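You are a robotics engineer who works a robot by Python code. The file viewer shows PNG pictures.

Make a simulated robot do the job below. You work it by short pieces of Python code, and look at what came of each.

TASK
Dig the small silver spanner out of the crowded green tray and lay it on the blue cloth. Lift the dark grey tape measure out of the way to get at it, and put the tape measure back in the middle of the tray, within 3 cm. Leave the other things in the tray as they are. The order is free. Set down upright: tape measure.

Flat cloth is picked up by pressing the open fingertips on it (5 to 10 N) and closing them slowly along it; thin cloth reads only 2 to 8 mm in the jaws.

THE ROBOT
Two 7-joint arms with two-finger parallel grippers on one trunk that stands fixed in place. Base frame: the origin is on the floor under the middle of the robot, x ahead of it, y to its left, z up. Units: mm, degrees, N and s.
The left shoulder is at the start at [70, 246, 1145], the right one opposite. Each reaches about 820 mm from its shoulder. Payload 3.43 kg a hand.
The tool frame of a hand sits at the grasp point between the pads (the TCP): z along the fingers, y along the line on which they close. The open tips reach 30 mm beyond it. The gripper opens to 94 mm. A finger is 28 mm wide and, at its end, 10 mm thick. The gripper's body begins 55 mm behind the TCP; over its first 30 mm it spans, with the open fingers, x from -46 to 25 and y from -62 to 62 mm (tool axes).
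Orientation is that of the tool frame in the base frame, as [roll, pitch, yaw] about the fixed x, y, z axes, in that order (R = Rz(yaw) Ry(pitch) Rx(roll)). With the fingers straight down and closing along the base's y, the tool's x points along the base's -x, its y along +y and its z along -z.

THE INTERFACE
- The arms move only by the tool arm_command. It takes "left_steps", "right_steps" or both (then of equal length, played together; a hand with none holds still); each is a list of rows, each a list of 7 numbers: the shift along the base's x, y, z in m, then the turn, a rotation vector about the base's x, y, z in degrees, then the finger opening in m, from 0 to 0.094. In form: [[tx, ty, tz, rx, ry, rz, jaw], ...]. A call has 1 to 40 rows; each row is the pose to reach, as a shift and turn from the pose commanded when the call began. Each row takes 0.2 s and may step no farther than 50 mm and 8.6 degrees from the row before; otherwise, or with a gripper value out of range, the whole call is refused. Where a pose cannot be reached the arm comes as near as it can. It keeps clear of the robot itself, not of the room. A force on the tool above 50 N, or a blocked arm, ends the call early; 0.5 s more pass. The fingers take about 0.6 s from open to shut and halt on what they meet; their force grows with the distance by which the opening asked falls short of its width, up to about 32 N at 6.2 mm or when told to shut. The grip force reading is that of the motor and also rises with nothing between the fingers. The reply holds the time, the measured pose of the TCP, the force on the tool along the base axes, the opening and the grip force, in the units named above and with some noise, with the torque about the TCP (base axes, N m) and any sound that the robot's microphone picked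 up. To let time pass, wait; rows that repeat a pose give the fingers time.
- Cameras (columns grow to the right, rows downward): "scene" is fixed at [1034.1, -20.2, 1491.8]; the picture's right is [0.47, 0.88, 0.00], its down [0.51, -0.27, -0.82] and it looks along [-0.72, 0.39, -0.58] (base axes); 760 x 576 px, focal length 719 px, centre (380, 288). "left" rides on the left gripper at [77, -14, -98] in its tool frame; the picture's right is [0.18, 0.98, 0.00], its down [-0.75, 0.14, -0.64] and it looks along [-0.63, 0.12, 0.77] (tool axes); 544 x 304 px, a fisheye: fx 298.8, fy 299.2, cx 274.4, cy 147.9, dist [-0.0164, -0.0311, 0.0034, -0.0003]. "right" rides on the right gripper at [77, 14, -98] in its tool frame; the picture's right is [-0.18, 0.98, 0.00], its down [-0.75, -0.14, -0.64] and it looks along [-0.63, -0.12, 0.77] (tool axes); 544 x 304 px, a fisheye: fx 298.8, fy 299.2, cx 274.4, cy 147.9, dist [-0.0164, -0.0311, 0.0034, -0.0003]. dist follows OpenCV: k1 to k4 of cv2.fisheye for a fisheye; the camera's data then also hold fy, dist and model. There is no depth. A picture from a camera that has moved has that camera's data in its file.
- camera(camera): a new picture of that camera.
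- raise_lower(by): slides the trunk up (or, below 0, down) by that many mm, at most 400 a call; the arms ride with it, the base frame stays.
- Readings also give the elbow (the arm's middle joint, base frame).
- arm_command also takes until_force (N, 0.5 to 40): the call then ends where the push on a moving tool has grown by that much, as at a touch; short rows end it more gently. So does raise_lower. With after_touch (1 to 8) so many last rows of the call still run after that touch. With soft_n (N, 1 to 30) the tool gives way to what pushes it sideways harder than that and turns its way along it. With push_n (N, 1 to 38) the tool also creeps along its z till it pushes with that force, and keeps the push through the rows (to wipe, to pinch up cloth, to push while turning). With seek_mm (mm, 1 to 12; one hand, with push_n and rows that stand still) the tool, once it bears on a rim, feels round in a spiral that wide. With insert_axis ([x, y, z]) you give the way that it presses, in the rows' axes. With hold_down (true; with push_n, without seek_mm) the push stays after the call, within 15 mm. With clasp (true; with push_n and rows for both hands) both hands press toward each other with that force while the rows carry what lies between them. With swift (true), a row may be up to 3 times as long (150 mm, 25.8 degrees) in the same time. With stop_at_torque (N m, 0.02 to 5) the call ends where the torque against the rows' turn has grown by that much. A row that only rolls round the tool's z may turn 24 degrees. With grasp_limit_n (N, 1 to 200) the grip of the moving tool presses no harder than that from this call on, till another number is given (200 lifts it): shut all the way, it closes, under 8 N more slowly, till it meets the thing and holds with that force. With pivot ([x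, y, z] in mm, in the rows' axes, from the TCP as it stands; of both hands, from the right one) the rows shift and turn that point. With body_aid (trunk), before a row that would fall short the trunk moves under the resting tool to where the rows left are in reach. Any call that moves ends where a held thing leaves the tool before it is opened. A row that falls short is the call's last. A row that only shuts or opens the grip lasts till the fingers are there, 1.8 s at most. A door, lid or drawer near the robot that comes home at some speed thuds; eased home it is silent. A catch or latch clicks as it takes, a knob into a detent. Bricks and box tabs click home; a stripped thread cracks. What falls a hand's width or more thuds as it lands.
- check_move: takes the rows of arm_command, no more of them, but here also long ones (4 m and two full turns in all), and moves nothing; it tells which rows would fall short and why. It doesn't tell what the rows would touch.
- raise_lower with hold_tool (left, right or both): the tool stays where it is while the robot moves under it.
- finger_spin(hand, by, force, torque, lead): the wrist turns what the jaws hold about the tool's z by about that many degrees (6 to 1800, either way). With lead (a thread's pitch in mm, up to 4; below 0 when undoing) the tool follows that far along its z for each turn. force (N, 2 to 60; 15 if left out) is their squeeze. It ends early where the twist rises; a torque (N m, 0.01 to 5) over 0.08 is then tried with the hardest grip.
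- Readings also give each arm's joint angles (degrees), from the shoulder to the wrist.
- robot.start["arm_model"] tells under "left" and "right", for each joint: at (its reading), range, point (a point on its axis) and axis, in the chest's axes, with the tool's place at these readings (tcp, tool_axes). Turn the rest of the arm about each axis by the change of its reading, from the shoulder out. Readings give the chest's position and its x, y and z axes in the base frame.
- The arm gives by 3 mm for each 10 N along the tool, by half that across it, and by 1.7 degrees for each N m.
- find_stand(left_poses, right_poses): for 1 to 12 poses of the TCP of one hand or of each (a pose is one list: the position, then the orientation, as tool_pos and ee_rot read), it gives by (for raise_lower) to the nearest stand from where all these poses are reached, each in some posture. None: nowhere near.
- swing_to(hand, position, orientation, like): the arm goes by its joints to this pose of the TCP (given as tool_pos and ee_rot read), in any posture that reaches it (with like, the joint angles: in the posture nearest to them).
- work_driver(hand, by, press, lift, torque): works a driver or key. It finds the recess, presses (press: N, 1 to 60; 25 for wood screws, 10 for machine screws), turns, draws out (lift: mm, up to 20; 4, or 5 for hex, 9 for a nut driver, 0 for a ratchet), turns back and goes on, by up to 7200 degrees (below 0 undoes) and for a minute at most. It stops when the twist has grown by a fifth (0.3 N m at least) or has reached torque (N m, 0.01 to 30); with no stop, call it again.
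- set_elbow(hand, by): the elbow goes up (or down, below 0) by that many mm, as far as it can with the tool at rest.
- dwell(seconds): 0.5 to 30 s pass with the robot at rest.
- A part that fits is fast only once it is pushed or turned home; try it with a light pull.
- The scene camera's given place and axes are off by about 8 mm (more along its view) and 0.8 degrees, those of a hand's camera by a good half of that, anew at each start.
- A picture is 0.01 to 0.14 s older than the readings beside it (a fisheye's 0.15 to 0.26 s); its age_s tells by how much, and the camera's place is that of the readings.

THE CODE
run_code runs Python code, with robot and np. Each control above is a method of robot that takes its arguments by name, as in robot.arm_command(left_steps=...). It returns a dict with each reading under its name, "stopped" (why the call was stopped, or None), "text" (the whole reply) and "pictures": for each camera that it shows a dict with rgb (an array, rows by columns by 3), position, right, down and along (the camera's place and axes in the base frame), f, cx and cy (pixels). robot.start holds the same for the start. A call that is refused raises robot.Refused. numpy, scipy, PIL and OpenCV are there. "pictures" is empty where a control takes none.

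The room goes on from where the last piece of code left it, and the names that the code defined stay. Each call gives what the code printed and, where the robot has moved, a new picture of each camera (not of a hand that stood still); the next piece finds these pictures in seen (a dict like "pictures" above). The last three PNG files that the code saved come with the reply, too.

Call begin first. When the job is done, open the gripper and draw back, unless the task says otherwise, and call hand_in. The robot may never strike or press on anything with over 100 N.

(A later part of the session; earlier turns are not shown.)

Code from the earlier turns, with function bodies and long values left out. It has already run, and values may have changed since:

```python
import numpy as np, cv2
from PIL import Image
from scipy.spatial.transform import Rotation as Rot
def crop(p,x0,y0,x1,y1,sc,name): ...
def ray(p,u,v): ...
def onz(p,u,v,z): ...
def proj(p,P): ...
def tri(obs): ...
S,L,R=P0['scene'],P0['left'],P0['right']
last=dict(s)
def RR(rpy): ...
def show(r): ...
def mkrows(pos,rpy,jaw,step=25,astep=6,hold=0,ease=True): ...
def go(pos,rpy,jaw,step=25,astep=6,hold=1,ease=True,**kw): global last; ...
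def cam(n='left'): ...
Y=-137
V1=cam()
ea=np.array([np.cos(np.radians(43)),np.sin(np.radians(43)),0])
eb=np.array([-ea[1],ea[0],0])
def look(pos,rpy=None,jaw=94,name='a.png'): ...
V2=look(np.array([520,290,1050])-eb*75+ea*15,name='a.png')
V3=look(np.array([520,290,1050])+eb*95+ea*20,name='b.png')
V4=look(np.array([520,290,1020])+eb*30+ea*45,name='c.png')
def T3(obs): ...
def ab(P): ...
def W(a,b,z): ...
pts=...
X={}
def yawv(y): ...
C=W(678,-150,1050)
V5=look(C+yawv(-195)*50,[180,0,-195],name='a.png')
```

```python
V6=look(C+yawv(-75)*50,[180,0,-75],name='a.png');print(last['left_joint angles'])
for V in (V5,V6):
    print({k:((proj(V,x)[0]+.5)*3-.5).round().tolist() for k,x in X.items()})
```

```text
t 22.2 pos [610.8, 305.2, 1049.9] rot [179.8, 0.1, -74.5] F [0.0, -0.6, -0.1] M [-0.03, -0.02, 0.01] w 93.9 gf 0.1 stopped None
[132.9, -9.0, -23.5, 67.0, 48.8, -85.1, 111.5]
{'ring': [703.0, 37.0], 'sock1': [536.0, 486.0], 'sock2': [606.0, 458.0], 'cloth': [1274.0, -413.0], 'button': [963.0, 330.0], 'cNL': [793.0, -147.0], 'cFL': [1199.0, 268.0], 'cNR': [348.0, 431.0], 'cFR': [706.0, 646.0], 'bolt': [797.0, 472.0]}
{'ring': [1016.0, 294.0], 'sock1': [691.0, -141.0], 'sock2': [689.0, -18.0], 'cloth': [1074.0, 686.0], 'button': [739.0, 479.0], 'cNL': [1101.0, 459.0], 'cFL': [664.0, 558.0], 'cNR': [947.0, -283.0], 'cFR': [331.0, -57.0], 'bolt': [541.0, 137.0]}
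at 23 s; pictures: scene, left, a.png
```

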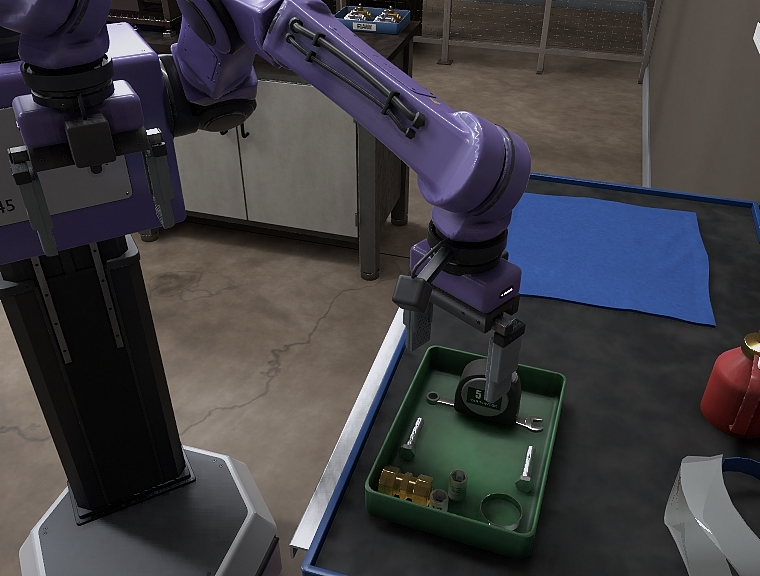

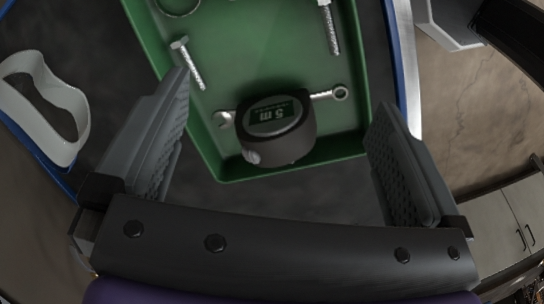

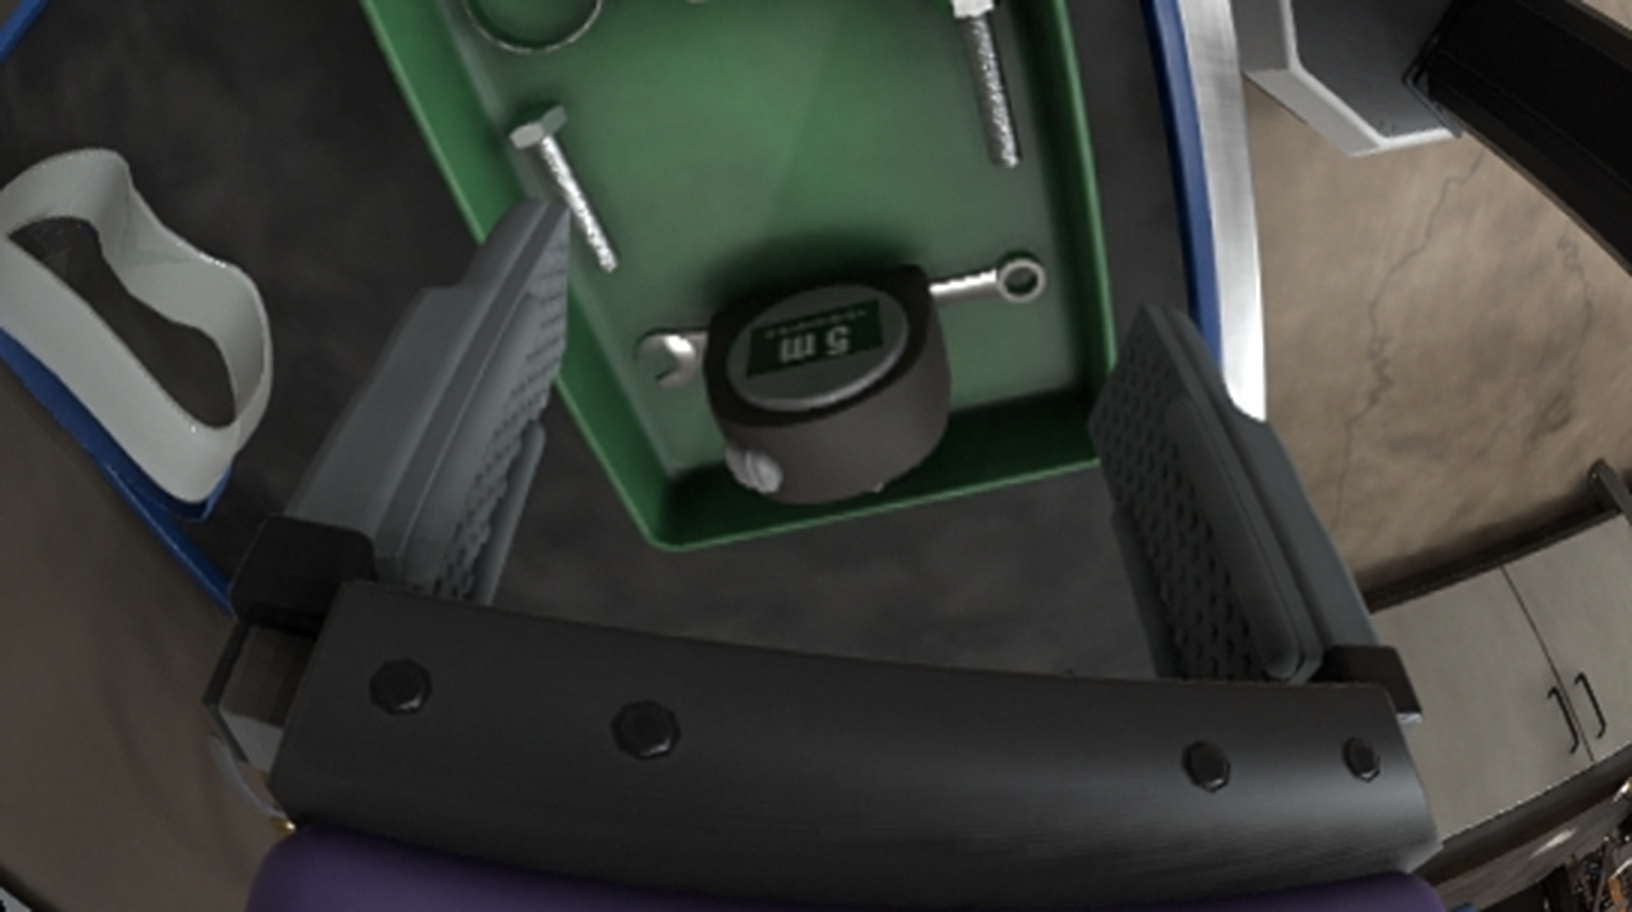

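```python
from scipy.optimize import least_squares
pts['ring']+=[(V5,720,47),(V6,1022,278)]
pts['sock1']+=[(V5,549,488)];pts['sock2']+=[(V5,619,461)]
pts['button']+=[(V5,970,342),(V6,757,471)]
pts['cFL']+=[(V5,1209,284),(V6,664,545)]
pts['bolt']+=[(V5,812,478),(V6,535,131)]
pts['cloth']+=[(L,308.5*3,29.3*3)]
def corr(p,c):
    M=np.stack([p['right'],p['down'],p['along']],1)
    M2=M@Rot.from_rotvec(c[3:],degrees=True).as_matrix()
    q=dict(p);q['position']=p['position']+M@c[:3];q['right'],q['down'],q['along']=M2.T;return q
keys=list(pts)
def res(v):
    c=v[:6];out=list(c[:3]/3)+list(c[3:]/0.4)
    for i,k in enumerate(keys):
        x=v[6+3*i:9+3*i]
        w=1 if k in('ring','sock1','sock2','cloth') else 0.4
        for p,u,vv in pts[k]:
            out+=list(w*(proj(corr(p,c),x)[0]-[(u+.5)/3-.5,(vv+.5)/3-.5])/0.8)
    return np.array(out)
sol=least_squares(res,np.r_[np.zeros(6),np.concatenate([X[k] for k in keys])])
CC=sol.x[:6];print(CC.round(2),np.sqrt(np.mean(sol.fun**2)))
for i,k in enumerate(keys):
    X[k]=sol.x[6+3*i:9+3*i];print(k,X[k].round(1),ab(X[k]))
def T3(obs): return tri([(corr(p,CC),(u+.5)/3-.5,(v+.5)/3-.5) for p,u,v in obs])
def Z3(p,u,v,z): return onz(corr(p,CC),(u+.5)/3-.5,(v+.5)/3-.5,z)
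# finger tips in tool frame
Rt=RR(last['left_ee_rot']).as_matrix();pt=np.array(last['left_tool_pos'])
for c in (np.zeros(6),CC):
  for u,v in ((570,205),(1145,303),(1090,425)):
    o,d=ray(corr(V6,c),(u+.5)/3-.5,(v+.5)/3-.5);o=Rt.T@(o-pt);d=Rt.T@d
    print((o+d*(30-o[2])/d[2]).round(1))
```

```text
[-4.6   0.75  0.57 -0.33  0.05 -0.51] 0.5267263689868288
ring [533.5 334.8 903.6] [ 618.5 -118.9  903.6]
sock1 [676.8 255.6 921. ] [ 669.3 -274.6  921. ]
sock2 [663.7 285.4 922.9] [ 680.  -243.9  922.9]
cloth [375.4 510.6 895.2] [622.8 117.4 895.2]
button [594.7 394.2 964.4] [ 703.8 -117.3  964.4]
cNL [483.2 364.5 927.2] [602.  -63.  927.2]
cFL [598.7 471.  931.3] [759.  -63.9 931.3]
cNR [640.9 194.9 928.3] [ 601.6 -294.5  928.3]
cFR [760.9 304.6 928.6] [ 764.2 -296.2  928.6]
bolt [687.  348.6 909.4] [ 740.2 -213.6  909.4]
[ 13.4 -44.3  30. ]
[13.5 52.6 30. ]
[-13.9  52.3  30. ]
[ 10.3 -48.8  30. ]
[11.3 48.3 30. ]
[-16.3  48.3  30. ]
at 23 s; pictures: none, as the robot has not moved
```

```python
def res2(v):
    out=list(res(v));c=v[:6]
    for (u,vv),q in (((570,205),(13.5,-47.5,30)),((1145,303),(13.5,47.5,30)),((1090,425),(-13.5,47.5,30))):
        out+=list((proj(corr(V6,c),pt+Rt@np.array(q))[0]-[(u+.5)/3-.5,(vv+.5)/3-.5])/1.5)
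    return np.array(out)
sol=least_squares(res2,sol.x);CC=sol.x[:6];print(CC.round(2),np.sqrt(np.mean(sol.fun**2)))
for i,k in enumerate(keys):
    X[k]=sol.x[6+3*i:9+3*i];print(k,X[k].round(1),ab(X[k]))
def S4(u,v): return (350+(u+.5)/4-.5,320+(v+.5)/4-.5)
sobs=dict(ring=S4(331,303),sock1=S4(357,700),sock2=S4(433,626),cloth=(481,291),button=S4(645,215),cNL=S4(328,106),cFL=S4(856,222),cNR=S4(70,670),cFR=S4(728,858))
def res3(c): return np.r_[c[:3]/8,c[3:]/.8,np.concatenate([proj(corr(S,c),X[k])[0]-sobs[k] for k in sobs])]
so=least_squares(res3,np.zeros(6));CS=so.x;print(CS.round(1),so.fun[6:].round(1))
SC=corr(S,CS)
def t3(p,u,v): return (corr(p,CC),(u+.5)/3-.5,(v+.5)/3-.5)
x,e=tri([(SC,*S4(540,312)),t3(V6,816,340),t3(V2,1035,432)]);print('label -b',ab(x),e)
x,e=tri([(SC,*S4(732,401)),t3(V6,668,368)]);print('jaw',ab(x),e)
def onb(p,u,v,b):
    o,d=ray(p,u,v);return ab(o+d*(b-o@eb)/(d@eb))
for nm,(u,v) in dict(bl=(418,358),br=(650,422),top=(545,215),l=(420,300),r=(668,340)).items(): print(nm,onb(SC,*S4(u,v),-132))
for u,v in ((742,215),(855,228),(725,380),(862,390),(698,515),(825,528)): print(ab(Z3(V4,u,v,905)),ab(Z3(V4,u,v,950)),ab(Z3(V4,u,v,968)))
```

```text
[-3.68 -1.97  2.24 -0.46 -0.1  -0.53] 0.5499832648265252
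ring [533.1 334.9 900.1] [ 618.3 -118.7  900.1]
sock1 [676.5 255.3 918.1] [ 668.9 -274.7  918.1]
sock2 [663.4 285.1 920. ] [ 679.6 -243.9  920. ]
cloth [375.2 510.6 892. ] [622.6 117.5 892. ]
button [594.5 394.6 961. ] [ 703.9 -116.9  961. ]
cNL [482.7 364.3 924.2] [601.5 -62.8 924.2]
cFL [598.6 471.3 928.1] [759.2 -63.6 928.1]
cNR [640.  194.6 925.9] [ 600.8 -294.2  925.9]
cFR [760.2 304.  926.6] [ 763.3 -296.1  926.6]
bolt [687.1 348.4 906.4] [ 740.1 -213.8  906.4]
[ 12.5   7.1 -15.9   0.1  -0.   -1. ] [ 0.1 -1.5  0.2  1.5 -0.3 -1.4 -0.7  0.9 -0.6 -2.1  1.5  0.6 -1.2 -0.4
  0.5 -0.3  0.4  2.4]
label -b [ 681.3 -135.2  930.2] [0.7, 1.5, 1.4]
jaw [ 737.9 -118.4  899.4] [0.7, 0.7]
bl [ 648.4 -132.   897.6]
br [ 716.8 -132.   895.8]
top [ 679.5 -132.   963.1]
l [ 647.3 -132.   920.4]
r [ 717.9 -132.   928.5]
[ 648.1 -132.8  905. ] [ 625.9 -132.2  950. ] [ 617. -132.  968.]
[ 646.3 -103.7  905. ] [ 624.5 -109.4  950. ] [ 615.7 -111.7  968. ]
[ 701.1 -130.2  905. ] [ 667.4 -130.1  950. ] [ 654.  -130.1  968. ]
[696.9 -90.7 905. ] [664.1 -99.2 950. ] [ 651.  -102.6  968. ]
[ 757.6 -132.3  905. ] [ 711.6 -131.8  950. ] [ 693.3 -131.6  968. ]
[754.9 -90.1 905. ] [709.6 -98.8 950. ] [ 691.4 -102.2  968. ]
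at 23 s; pictures: none, as the robot has not moved
```

```python
go(W(682,-117.5,1050),[180,0,Y],62)
V7=look(W(682,-117.5,1005),jaw=62)
print(ab(last['left_tool_pos']),last['left_joint angles'])
def mark(V,Ps,name='a.png',sc=3):
    im=np.array(Image.fromarray(V['rgb']).resize((544*sc,304*sc),Image.LANCZOS))
    for P in Ps:
        u,v=(proj(corr(V,CC),P)[0]+.5)*sc-.5
        cv2.circle(im,(int(u),int(v)),3,(255,0,0),-1)
    Image.fromarray(im).save(name)
mark(V7,[X['ring'],X['button'],W(682,-117.5,964),W(647,-132,897),W(647,-103,897)])
```

```text
t 26.4 pos [579.8, 379.8, 1048.7] rot [-179.7, -0.1, -137.4] F [-0.1, 0.9, 0.7] M [0.03, -0.01, -0.02] w 61.8 gf 0.1 stopped None
t 27.5 pos [577.9, 379.7, 1005.5] rot [179.7, -0.2, -137.0] F [-0.3, 0.7, -0.6] M [0.05, 0.02, -0.02] w 61.8 gf 0.0 stopped None
[ 681.6 -116.4 1005.5] [135.4, 2.2, -19.9, 76.0, 34.0, -72.7, 40.5]
at 28 s; pictures: scene, left, a.png
```

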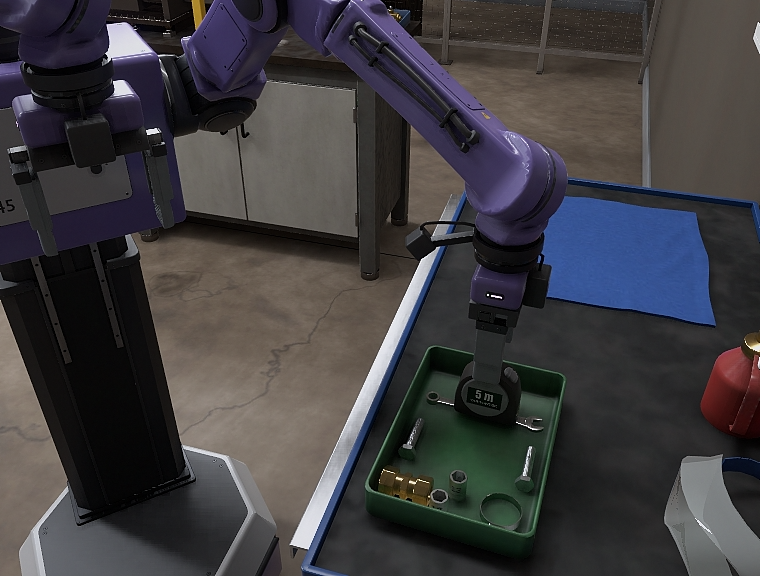

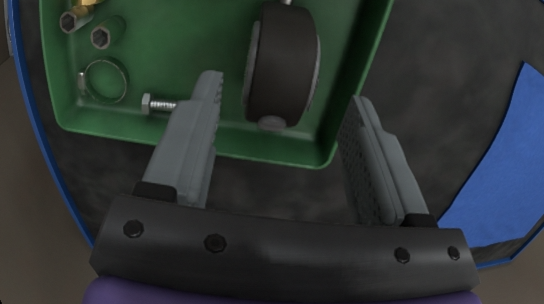

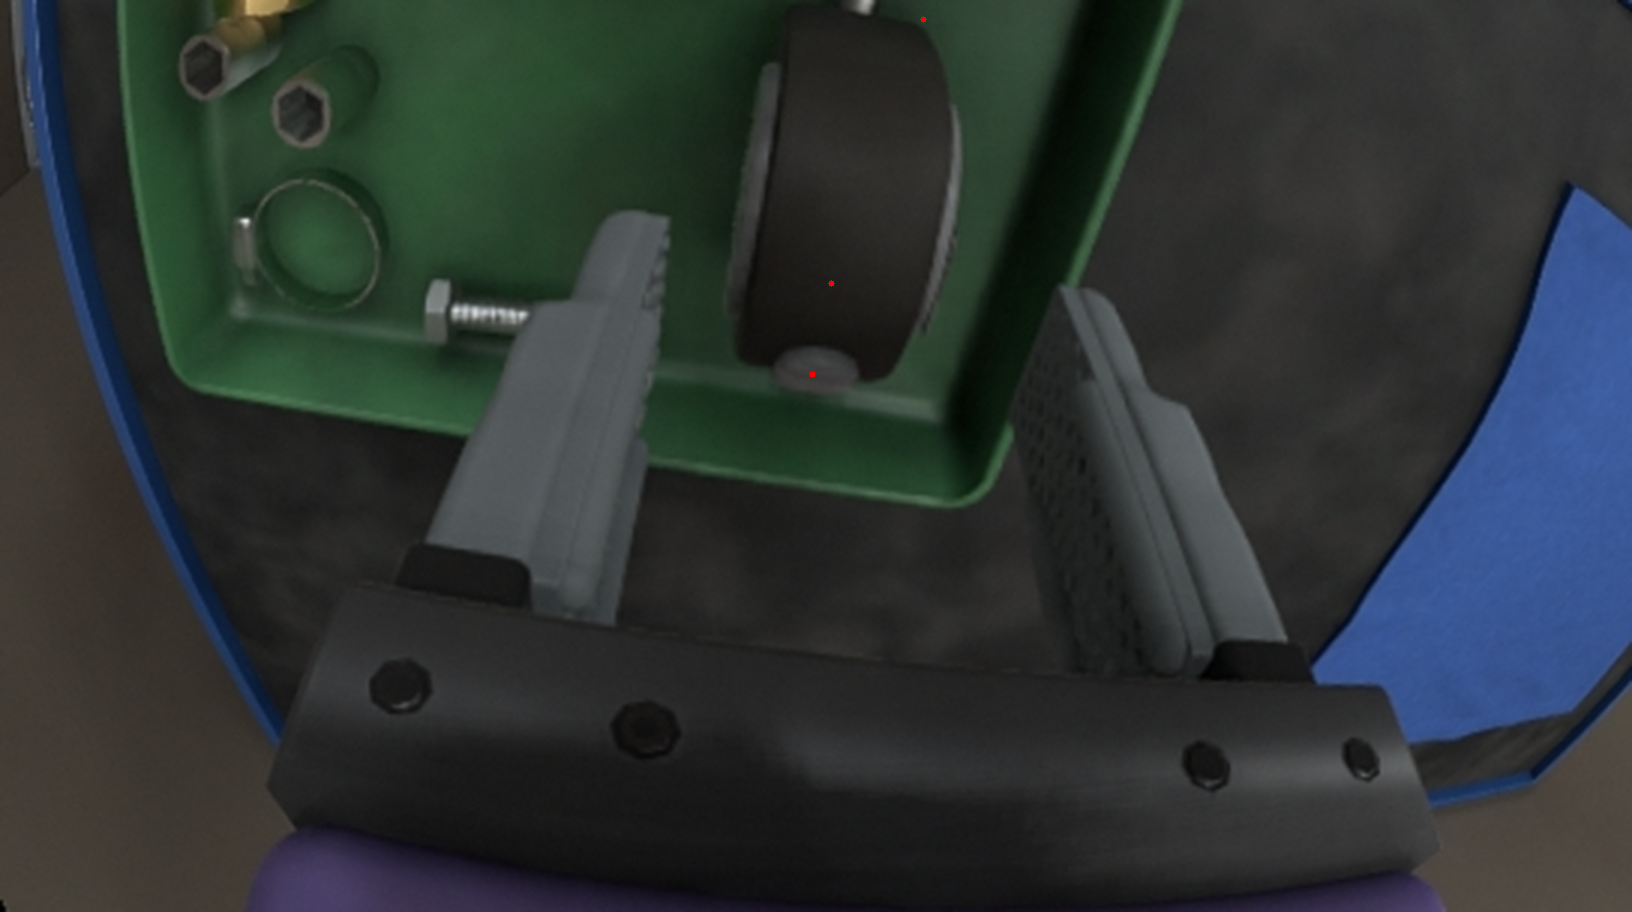

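```python
r=go(W(682,-117,943),[180,0,Y],62,step=8,ease=False,until_force=5)
print(ab(last['left_tool_pos']))
robot.dwell(seconds=0.5)
V8=cam();crop(V8,0,0,544,304,3,'a.png');crop(cam('scene'),350,280,590,570,3,'b.png')
```

```text
t 31.0 pos [578.3, 377.9, 942.1] rot [-180.0, 0.4, -137.2] F [0.6, 0.4, 0.3] M [-0.01, 0.0, 0.04] w 61.8 gf 0.1 stopped None
[ 680.7 -118.   942.1]
at 32 s; pictures: scene, left, a.png, b.png
```

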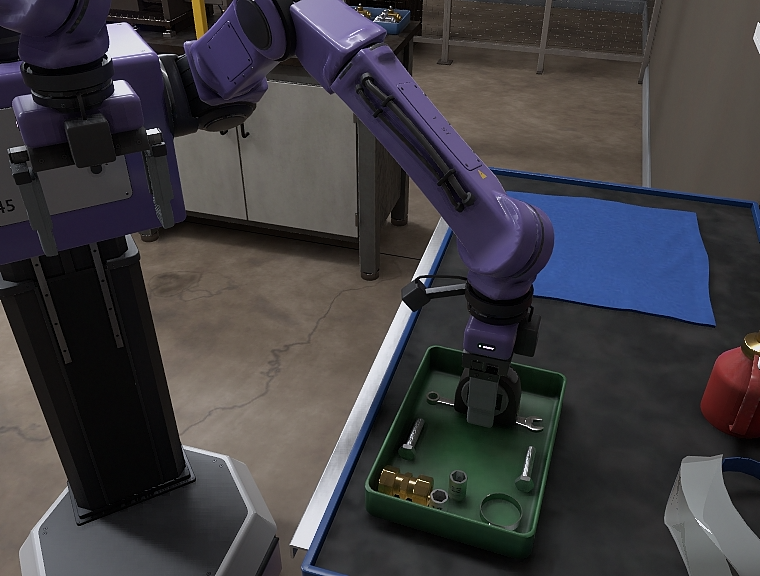

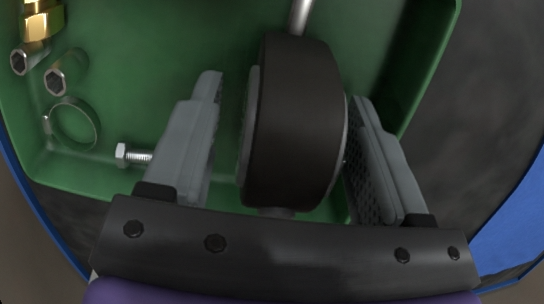

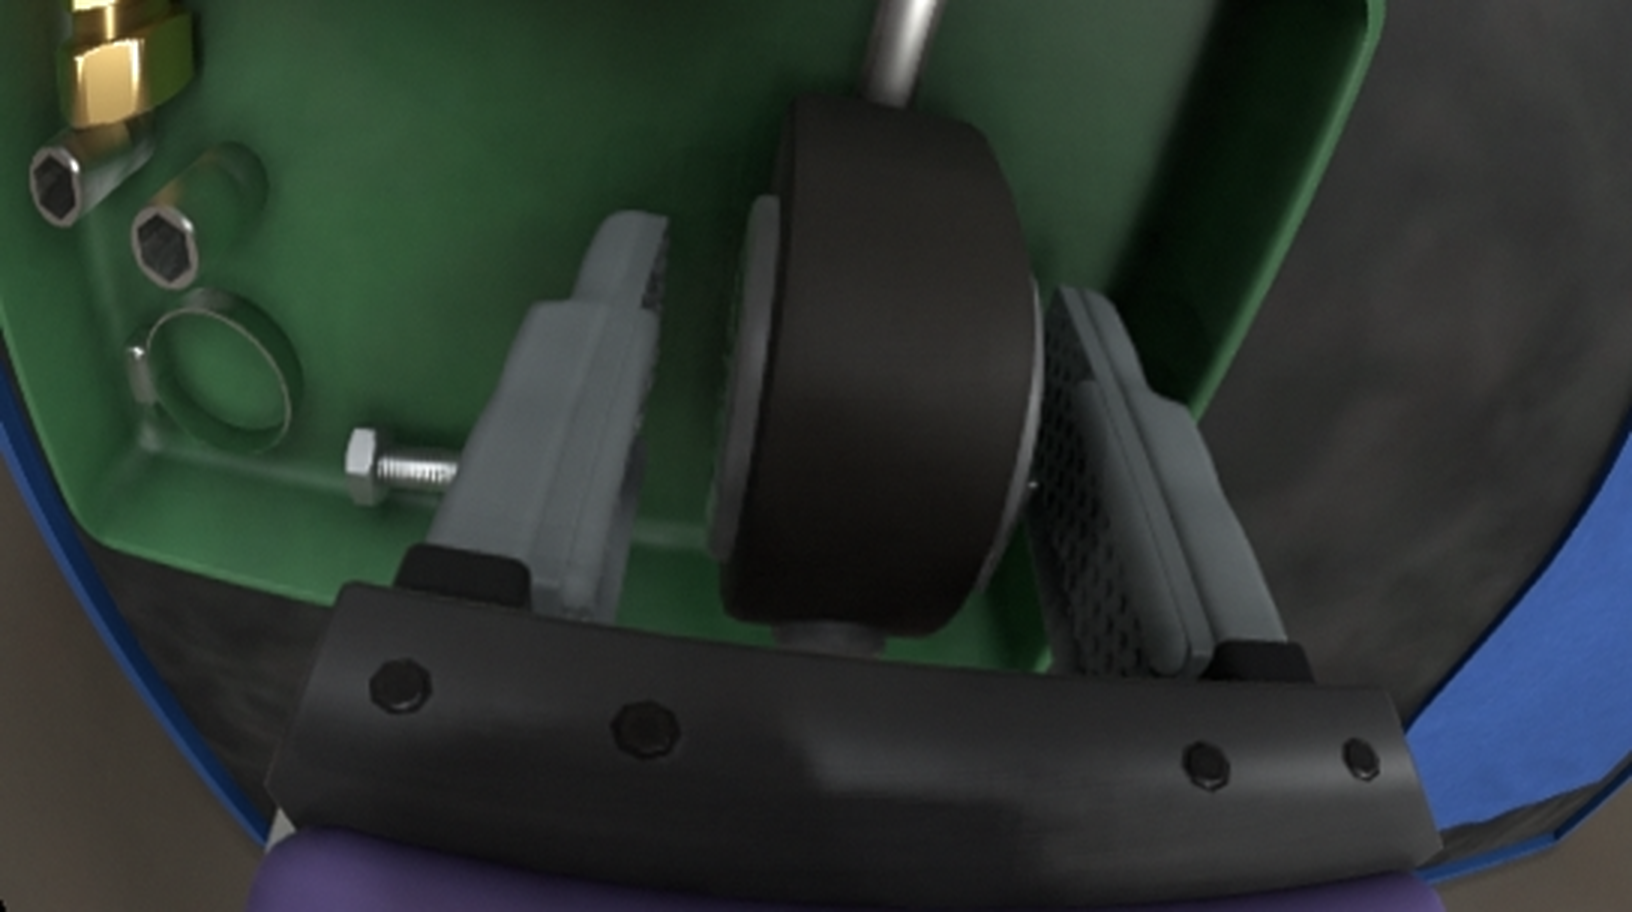

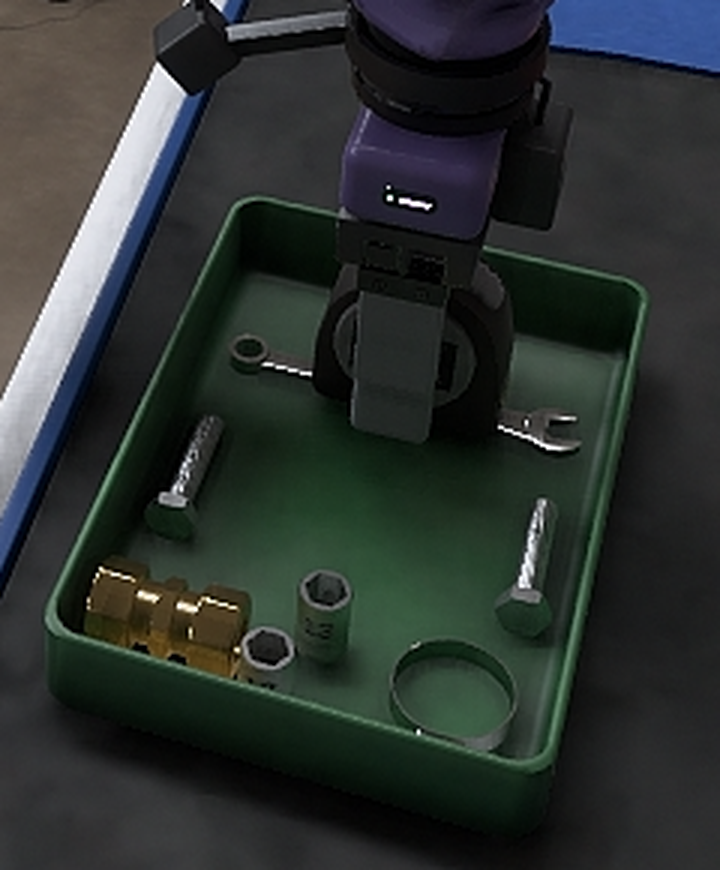

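```python
def jaws(ws,**kw):
    global last
    r=robot.arm_command(left_steps=[[0,0,0,0,0,0,w/1000] for w in ws],**kw);last=r;show(r);return r
go(W(681.5,-117,942.5),[180,0,Y],62)
jaws([56,50,46,42,38,34,30,25,20,20,20],grasp_limit_n=25)
r=robot.dwell(seconds=0.7);last=r;show(r);G=np.array(r['left_tool_pos']);print(ab(G))
go(G+[0,0,20],None,20,step=6,hold=3)
crop(cam(),0,0,544,304,3,'a.png');crop(cam('scene'),350,280,590,570,3,'b.png')
```

```text
t 32.1 pos [577.3, 379.6, 942.7] rot [-179.8, -0.1, -136.6] F [0.9, 0.6, 0.0] M [-0.01, 0.05, 0.0] w 61.8 gf 0.0 stopped None
t 35.3 pos [577.8, 379.5, 942.8] rot [-179.8, -0.2, -136.5] F [-0.6, -0.2, 0.3] M [0.0, 0.0, 0.01] w 36.2 gf 24.9 stopped None
t 36.0 pos [577.8, 379.5, 942.8] rot [-179.8, -0.2, -136.5] F [-0.9, 0.0, 0.8] M [0.02, 0.02, -0.01] w 36.2 gf 25.4 stopped None
[ 681.4 -116.5  942.8]
t 37.7 pos [579.1, 379.7, 963.4] rot [-179.8, -0.2, -136.5] F [0.5, 0.2, -2.6] M [0.0, -0.02, 0.02] w 36.2 gf 24.9 stopped None
at 38 s; pictures: scene, left, a.png, b.png
```

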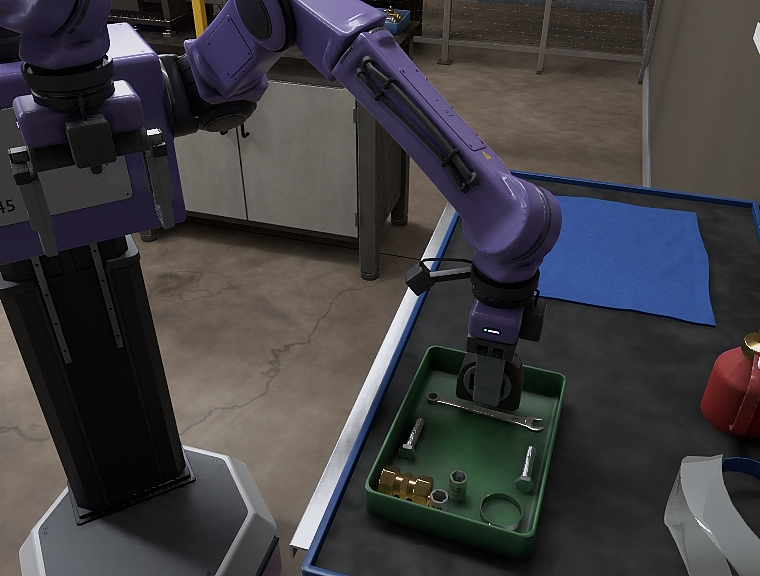

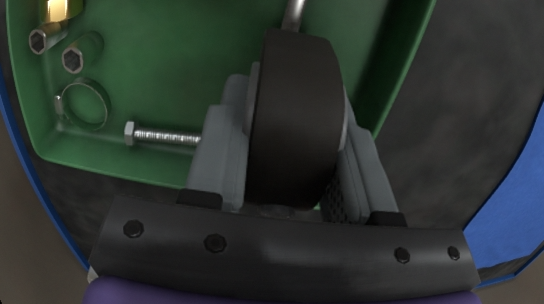

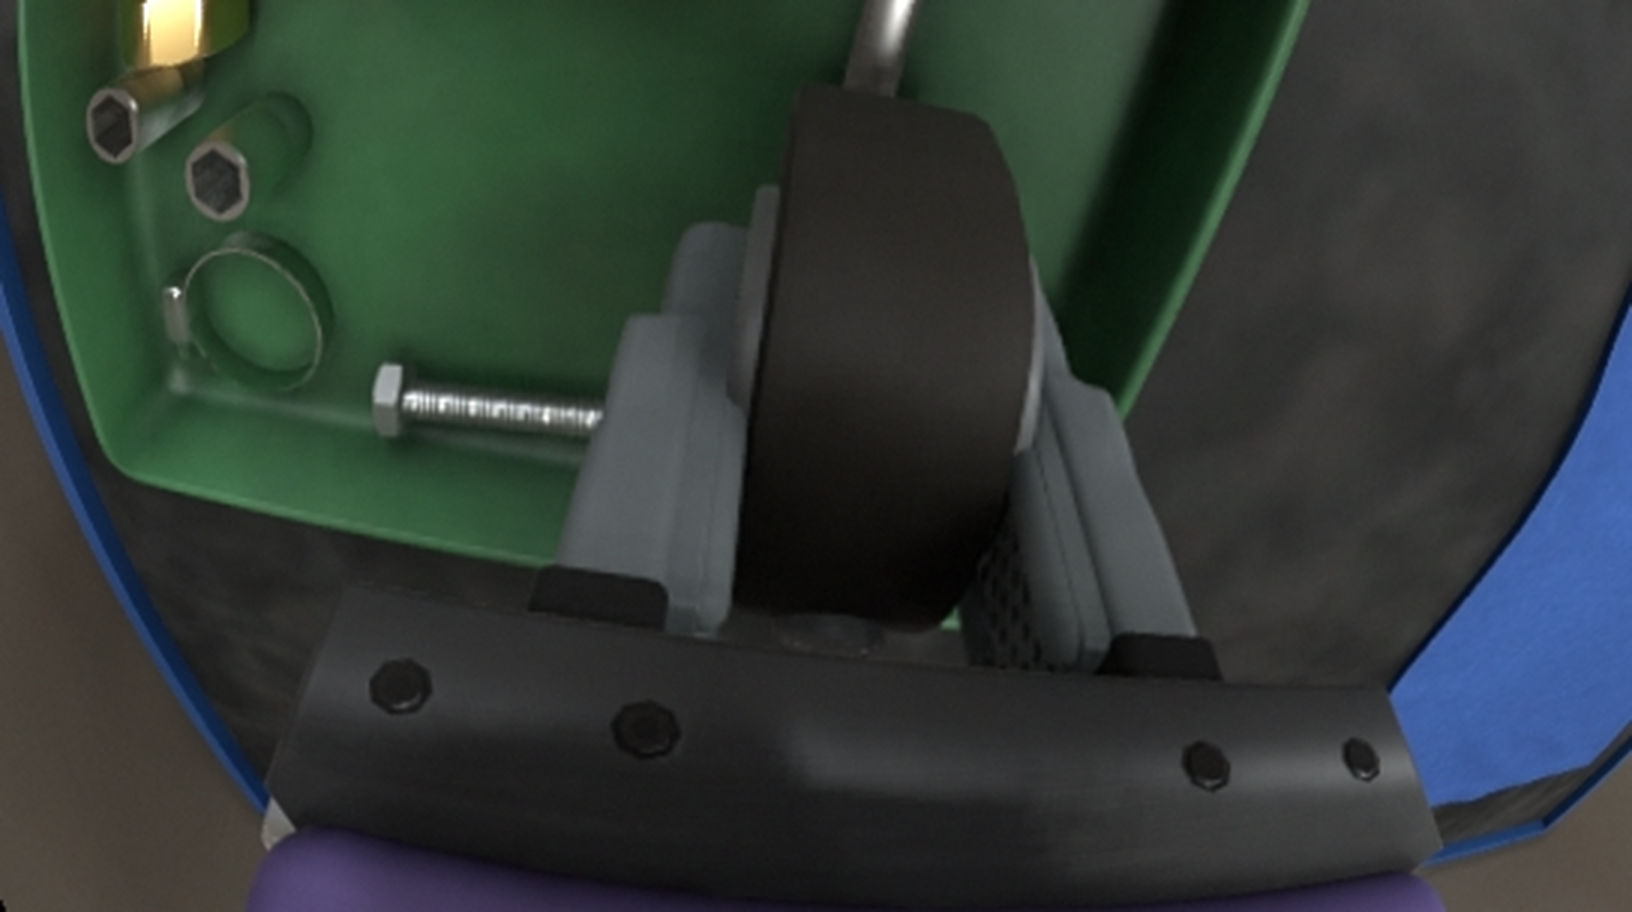

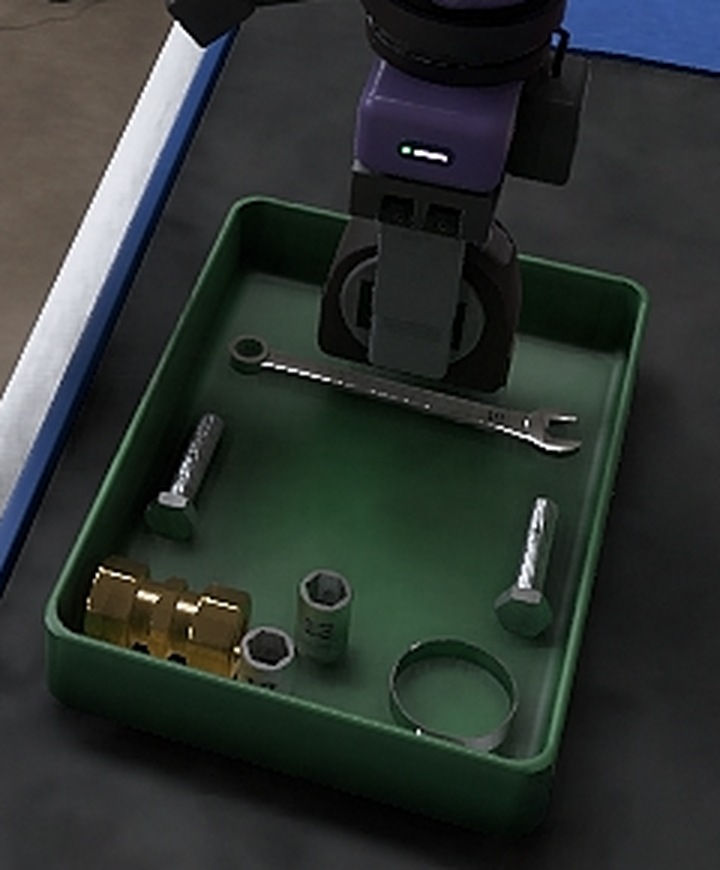

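```python
go(W(681.5,-117,1020),None,20,step=20)
go(W(690,30,1020),[180,0,Y],20,step=20)
go(W(690,30,955),[180,0,Y],20,step=15,hold=3)
r=go(W(690,30,925),[180,0,Y],20,step=1.5,ease=False,until_force=3)
print(r['text'])
r=robot.dwell(seconds=0.7);last=r;show(r);print(ab(r['left_tool_pos']))
crop(cam('scene'),400,200,640,450,4,'b.png')
```

```text
t 39.3 pos [578.8, 378.9, 1021.3] rot [-179.7, -0.2, -136.5] F [0.3, -0.2, -2.3] M [-0.03, 0.02, 0.0] w 36.2 gf 25.0 stopped None
t 42.0 pos [484.5, 492.0, 1019.1] rot [179.7, 0.0, -136.9] F [0.6, -0.7, -3.0] M [0.0, 0.04, 0.0] w 36.2 gf 24.9 stopped None
t 44.0 pos [483.9, 492.5, 956.4] rot [-179.9, 0.1, -137.5] F [0.0, -0.6, -2.0] M [-0.04, 0.03, 0.02] w 36.2 gf 25.1 stopped None
t 48.0 pos [483.0, 493.7, 935.1] rot [180.0, 0.0, -137.0] F [0.6, -0.5, -1.1] M [0.05, -0.01, -0.03] w 36.2 gf 24.9 stopped stopped in row 17 (left hand): the force on the tool changed by as much as was asked; the commanded pose now lies on the row's line, as far along as the tool got
t: 48.0
left_tool_pos: [483.0, 493.7, 935.1]
left_ee_rot: [180.0, 0.0, -137.0]
left_force: [0.6, -0.5, -1.1]
left_moment: [0.05, -0.01, -0.03]
left_width: 36.2
left_gripper_force: 24.9
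left_joint angles: [138.1, 14.8, -28.1, 90.8, 26.0, -54.2, 18.8]
left_elbow: [272.8, 333.3, 1334.2]
right_tool_pos: [423.7, 34.2, 1182.8]
right_ee_rot: [180.0, -0.1, 179.9]
right_force: [-0.1, 0.5, 0.8]
right_moment: [-0.02, -0.01, -0.02]
right_width: 93.9
right_gripper_force: 0.0
right_joint angles: [147.2, 5.6, 61.2, 84.2, 117.6, 101.1, -151.6]
right_elbow: [240.4, -248.4, 1385.6]
left joints allow a turn about the tool's z of: [250.0, -170.0]
trunk travel left (down, up): [-726.0, 114.0]
chest position: [2.4, 0.3, 1145.6]
chest axes: [[1.0, 0.0, -0.0003], [0.0, 1.0, -0.0004], [0.0003, 0.0004, 1.0]]
stopped in row 17 (left hand): the force on the tool changed by as much as was asked; the commanded pose now lies on the row's line, as far along as the tool got
t 48.7 pos [483.0, 493.6, 935.1] rot [180.0, 0.0, -137.0] F [-0.1, 0.1, -1.8] M [0.04, -0.01, 0.01] w 36.2 gf 24.8 stopped None
[689.9  31.6 935.1]
at 49 s; pictures: scene, left, b.png
```

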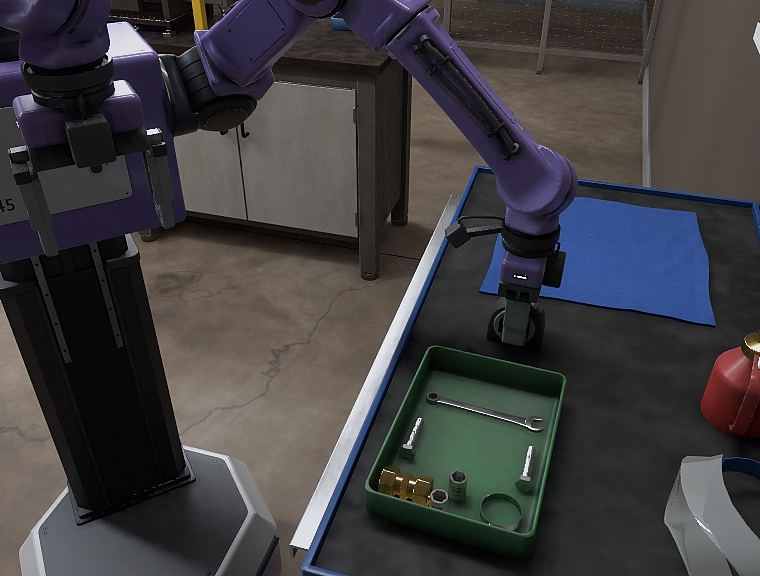

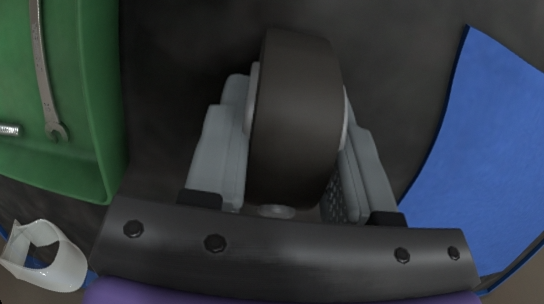

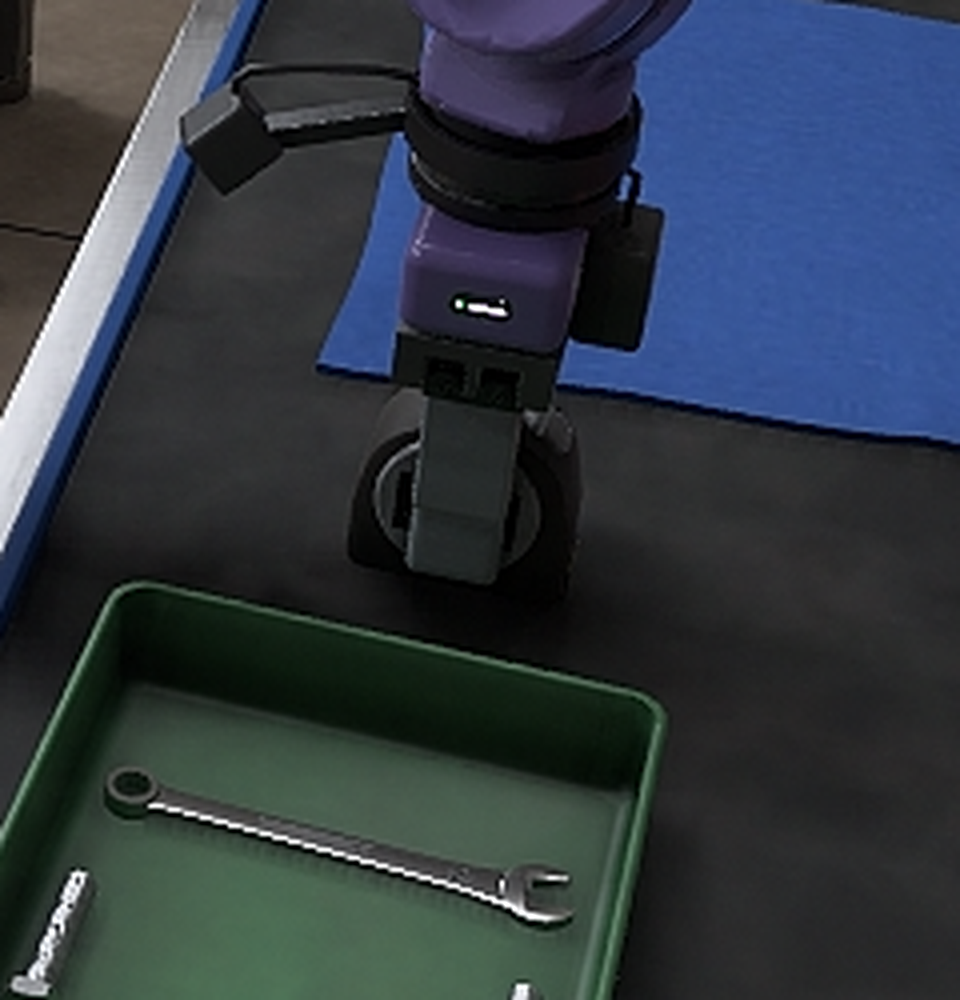

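```python
r=robot.arm_command(left_steps=[[0,0,-0.0004,0,0,0,.02],[0,0,-0.0008,0,0,0,.02]]+[[0,0,-0.0008,0,0,0,.02]]*4);last=r;show(r)
r=robot.dwell(seconds=0.7);last=r;show(r)
PARK=np.array(r['left_tool_pos'])
if r['left_force'][2]>-1.2:
    jaws([33,37,41,46,53,62,62])
    go(PARK+[0,0,85],None,62,step=15)
crop(cam('scene'),400,200,640,450,4,'b.png')
```

```text
t 49.9 pos [484.1, 494.4, 934.5] rot [179.9, 0.1, -137.0] F [0.0, -0.7, 0.2] M [0.08, -0.04, 0.0] w 36.2 gf 24.8 stopped None
t 50.6 pos [484.2, 494.5, 934.5] rot [180.0, 0.1, -137.0] F [0.0, -0.4, 0.4] M [0.08, -0.01, 0.01] w 36.2 gf 25.0 stopped None
t 52.8 pos [483.6, 493.8, 933.4] rot [-179.9, -0.3, -136.9] F [-0.5, -0.4, -0.3] M [0.0, -0.01, 0.01] w 61.9 gf 0.1 stopped None
t 55.7 pos [483.9, 493.5, 1018.7] rot [-179.9, -0.3, -136.9] F [-0.3, 0.4, 0.5] M [-0.01, 0.02, 0.0] w 61.9 gf 0.1 stopped None
at 56 s; pictures: scene, left, b.png
```

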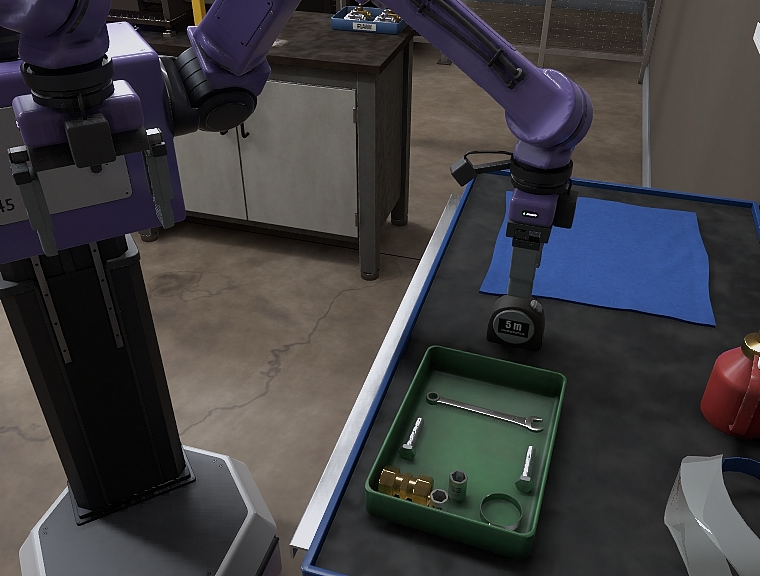

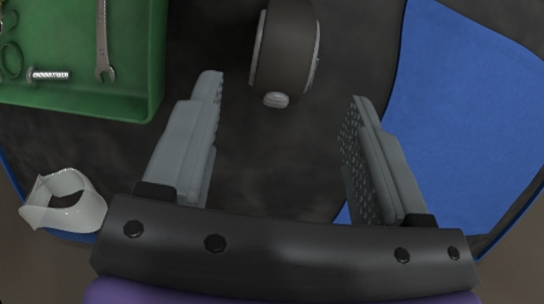

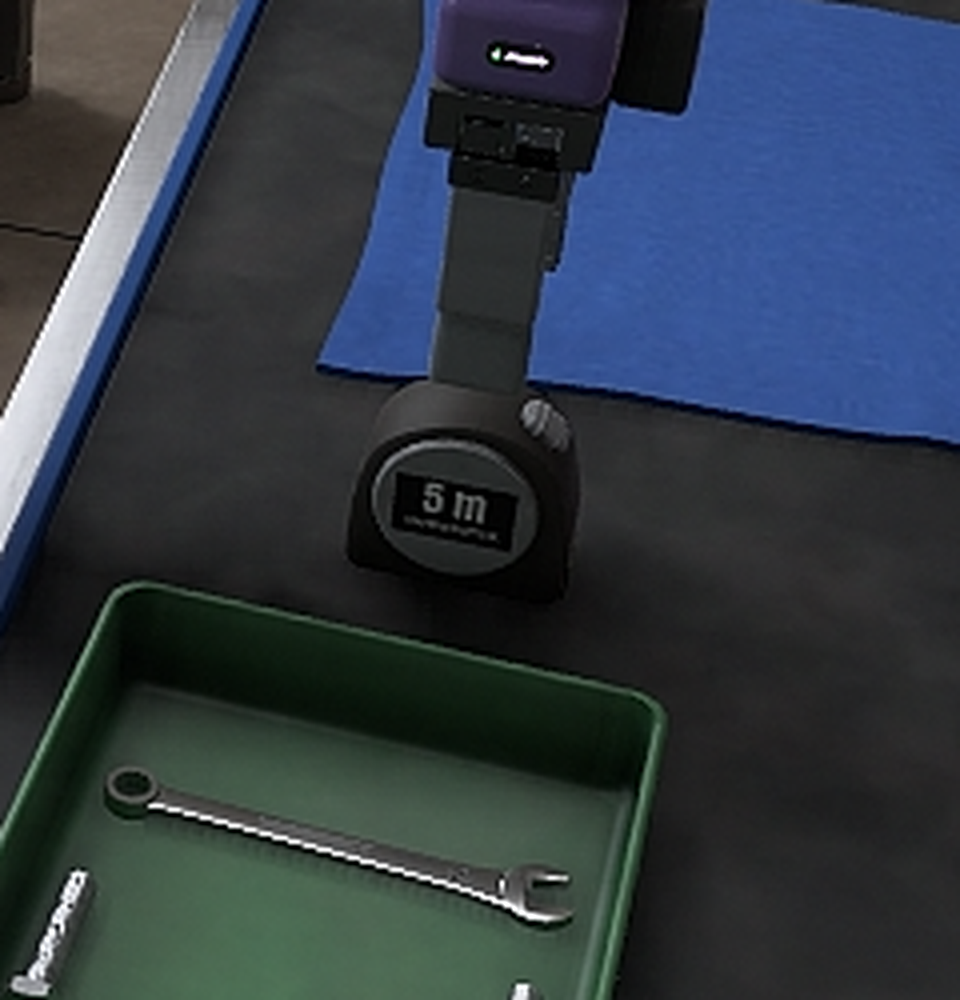

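```python
go(W(660,-118,1025),[180,0,Y],36)
V9=look(W(645,-118,985),jaw=36)
mark(V9,[X['ring'],W(682,-118.5,898),W(738,-118.4,899)])
```

```text
t 58.0 pos [561.5, 364.2, 1025.1] rot [179.9, 0.0, -136.8] F [-0.3, -0.3, 0.6] M [0.01, -0.01, 0.0] w 36.5 gf 0.0 stopped None
t 59.1 pos [552.9, 352.3, 984.9] rot [179.9, 0.0, -136.8] F [0.4, -0.6, 0.0] M [0.0, -0.02, 0.0] w 36.5 gf 0.1 stopped None
at 60 s; pictures: scene, left, a.png
```

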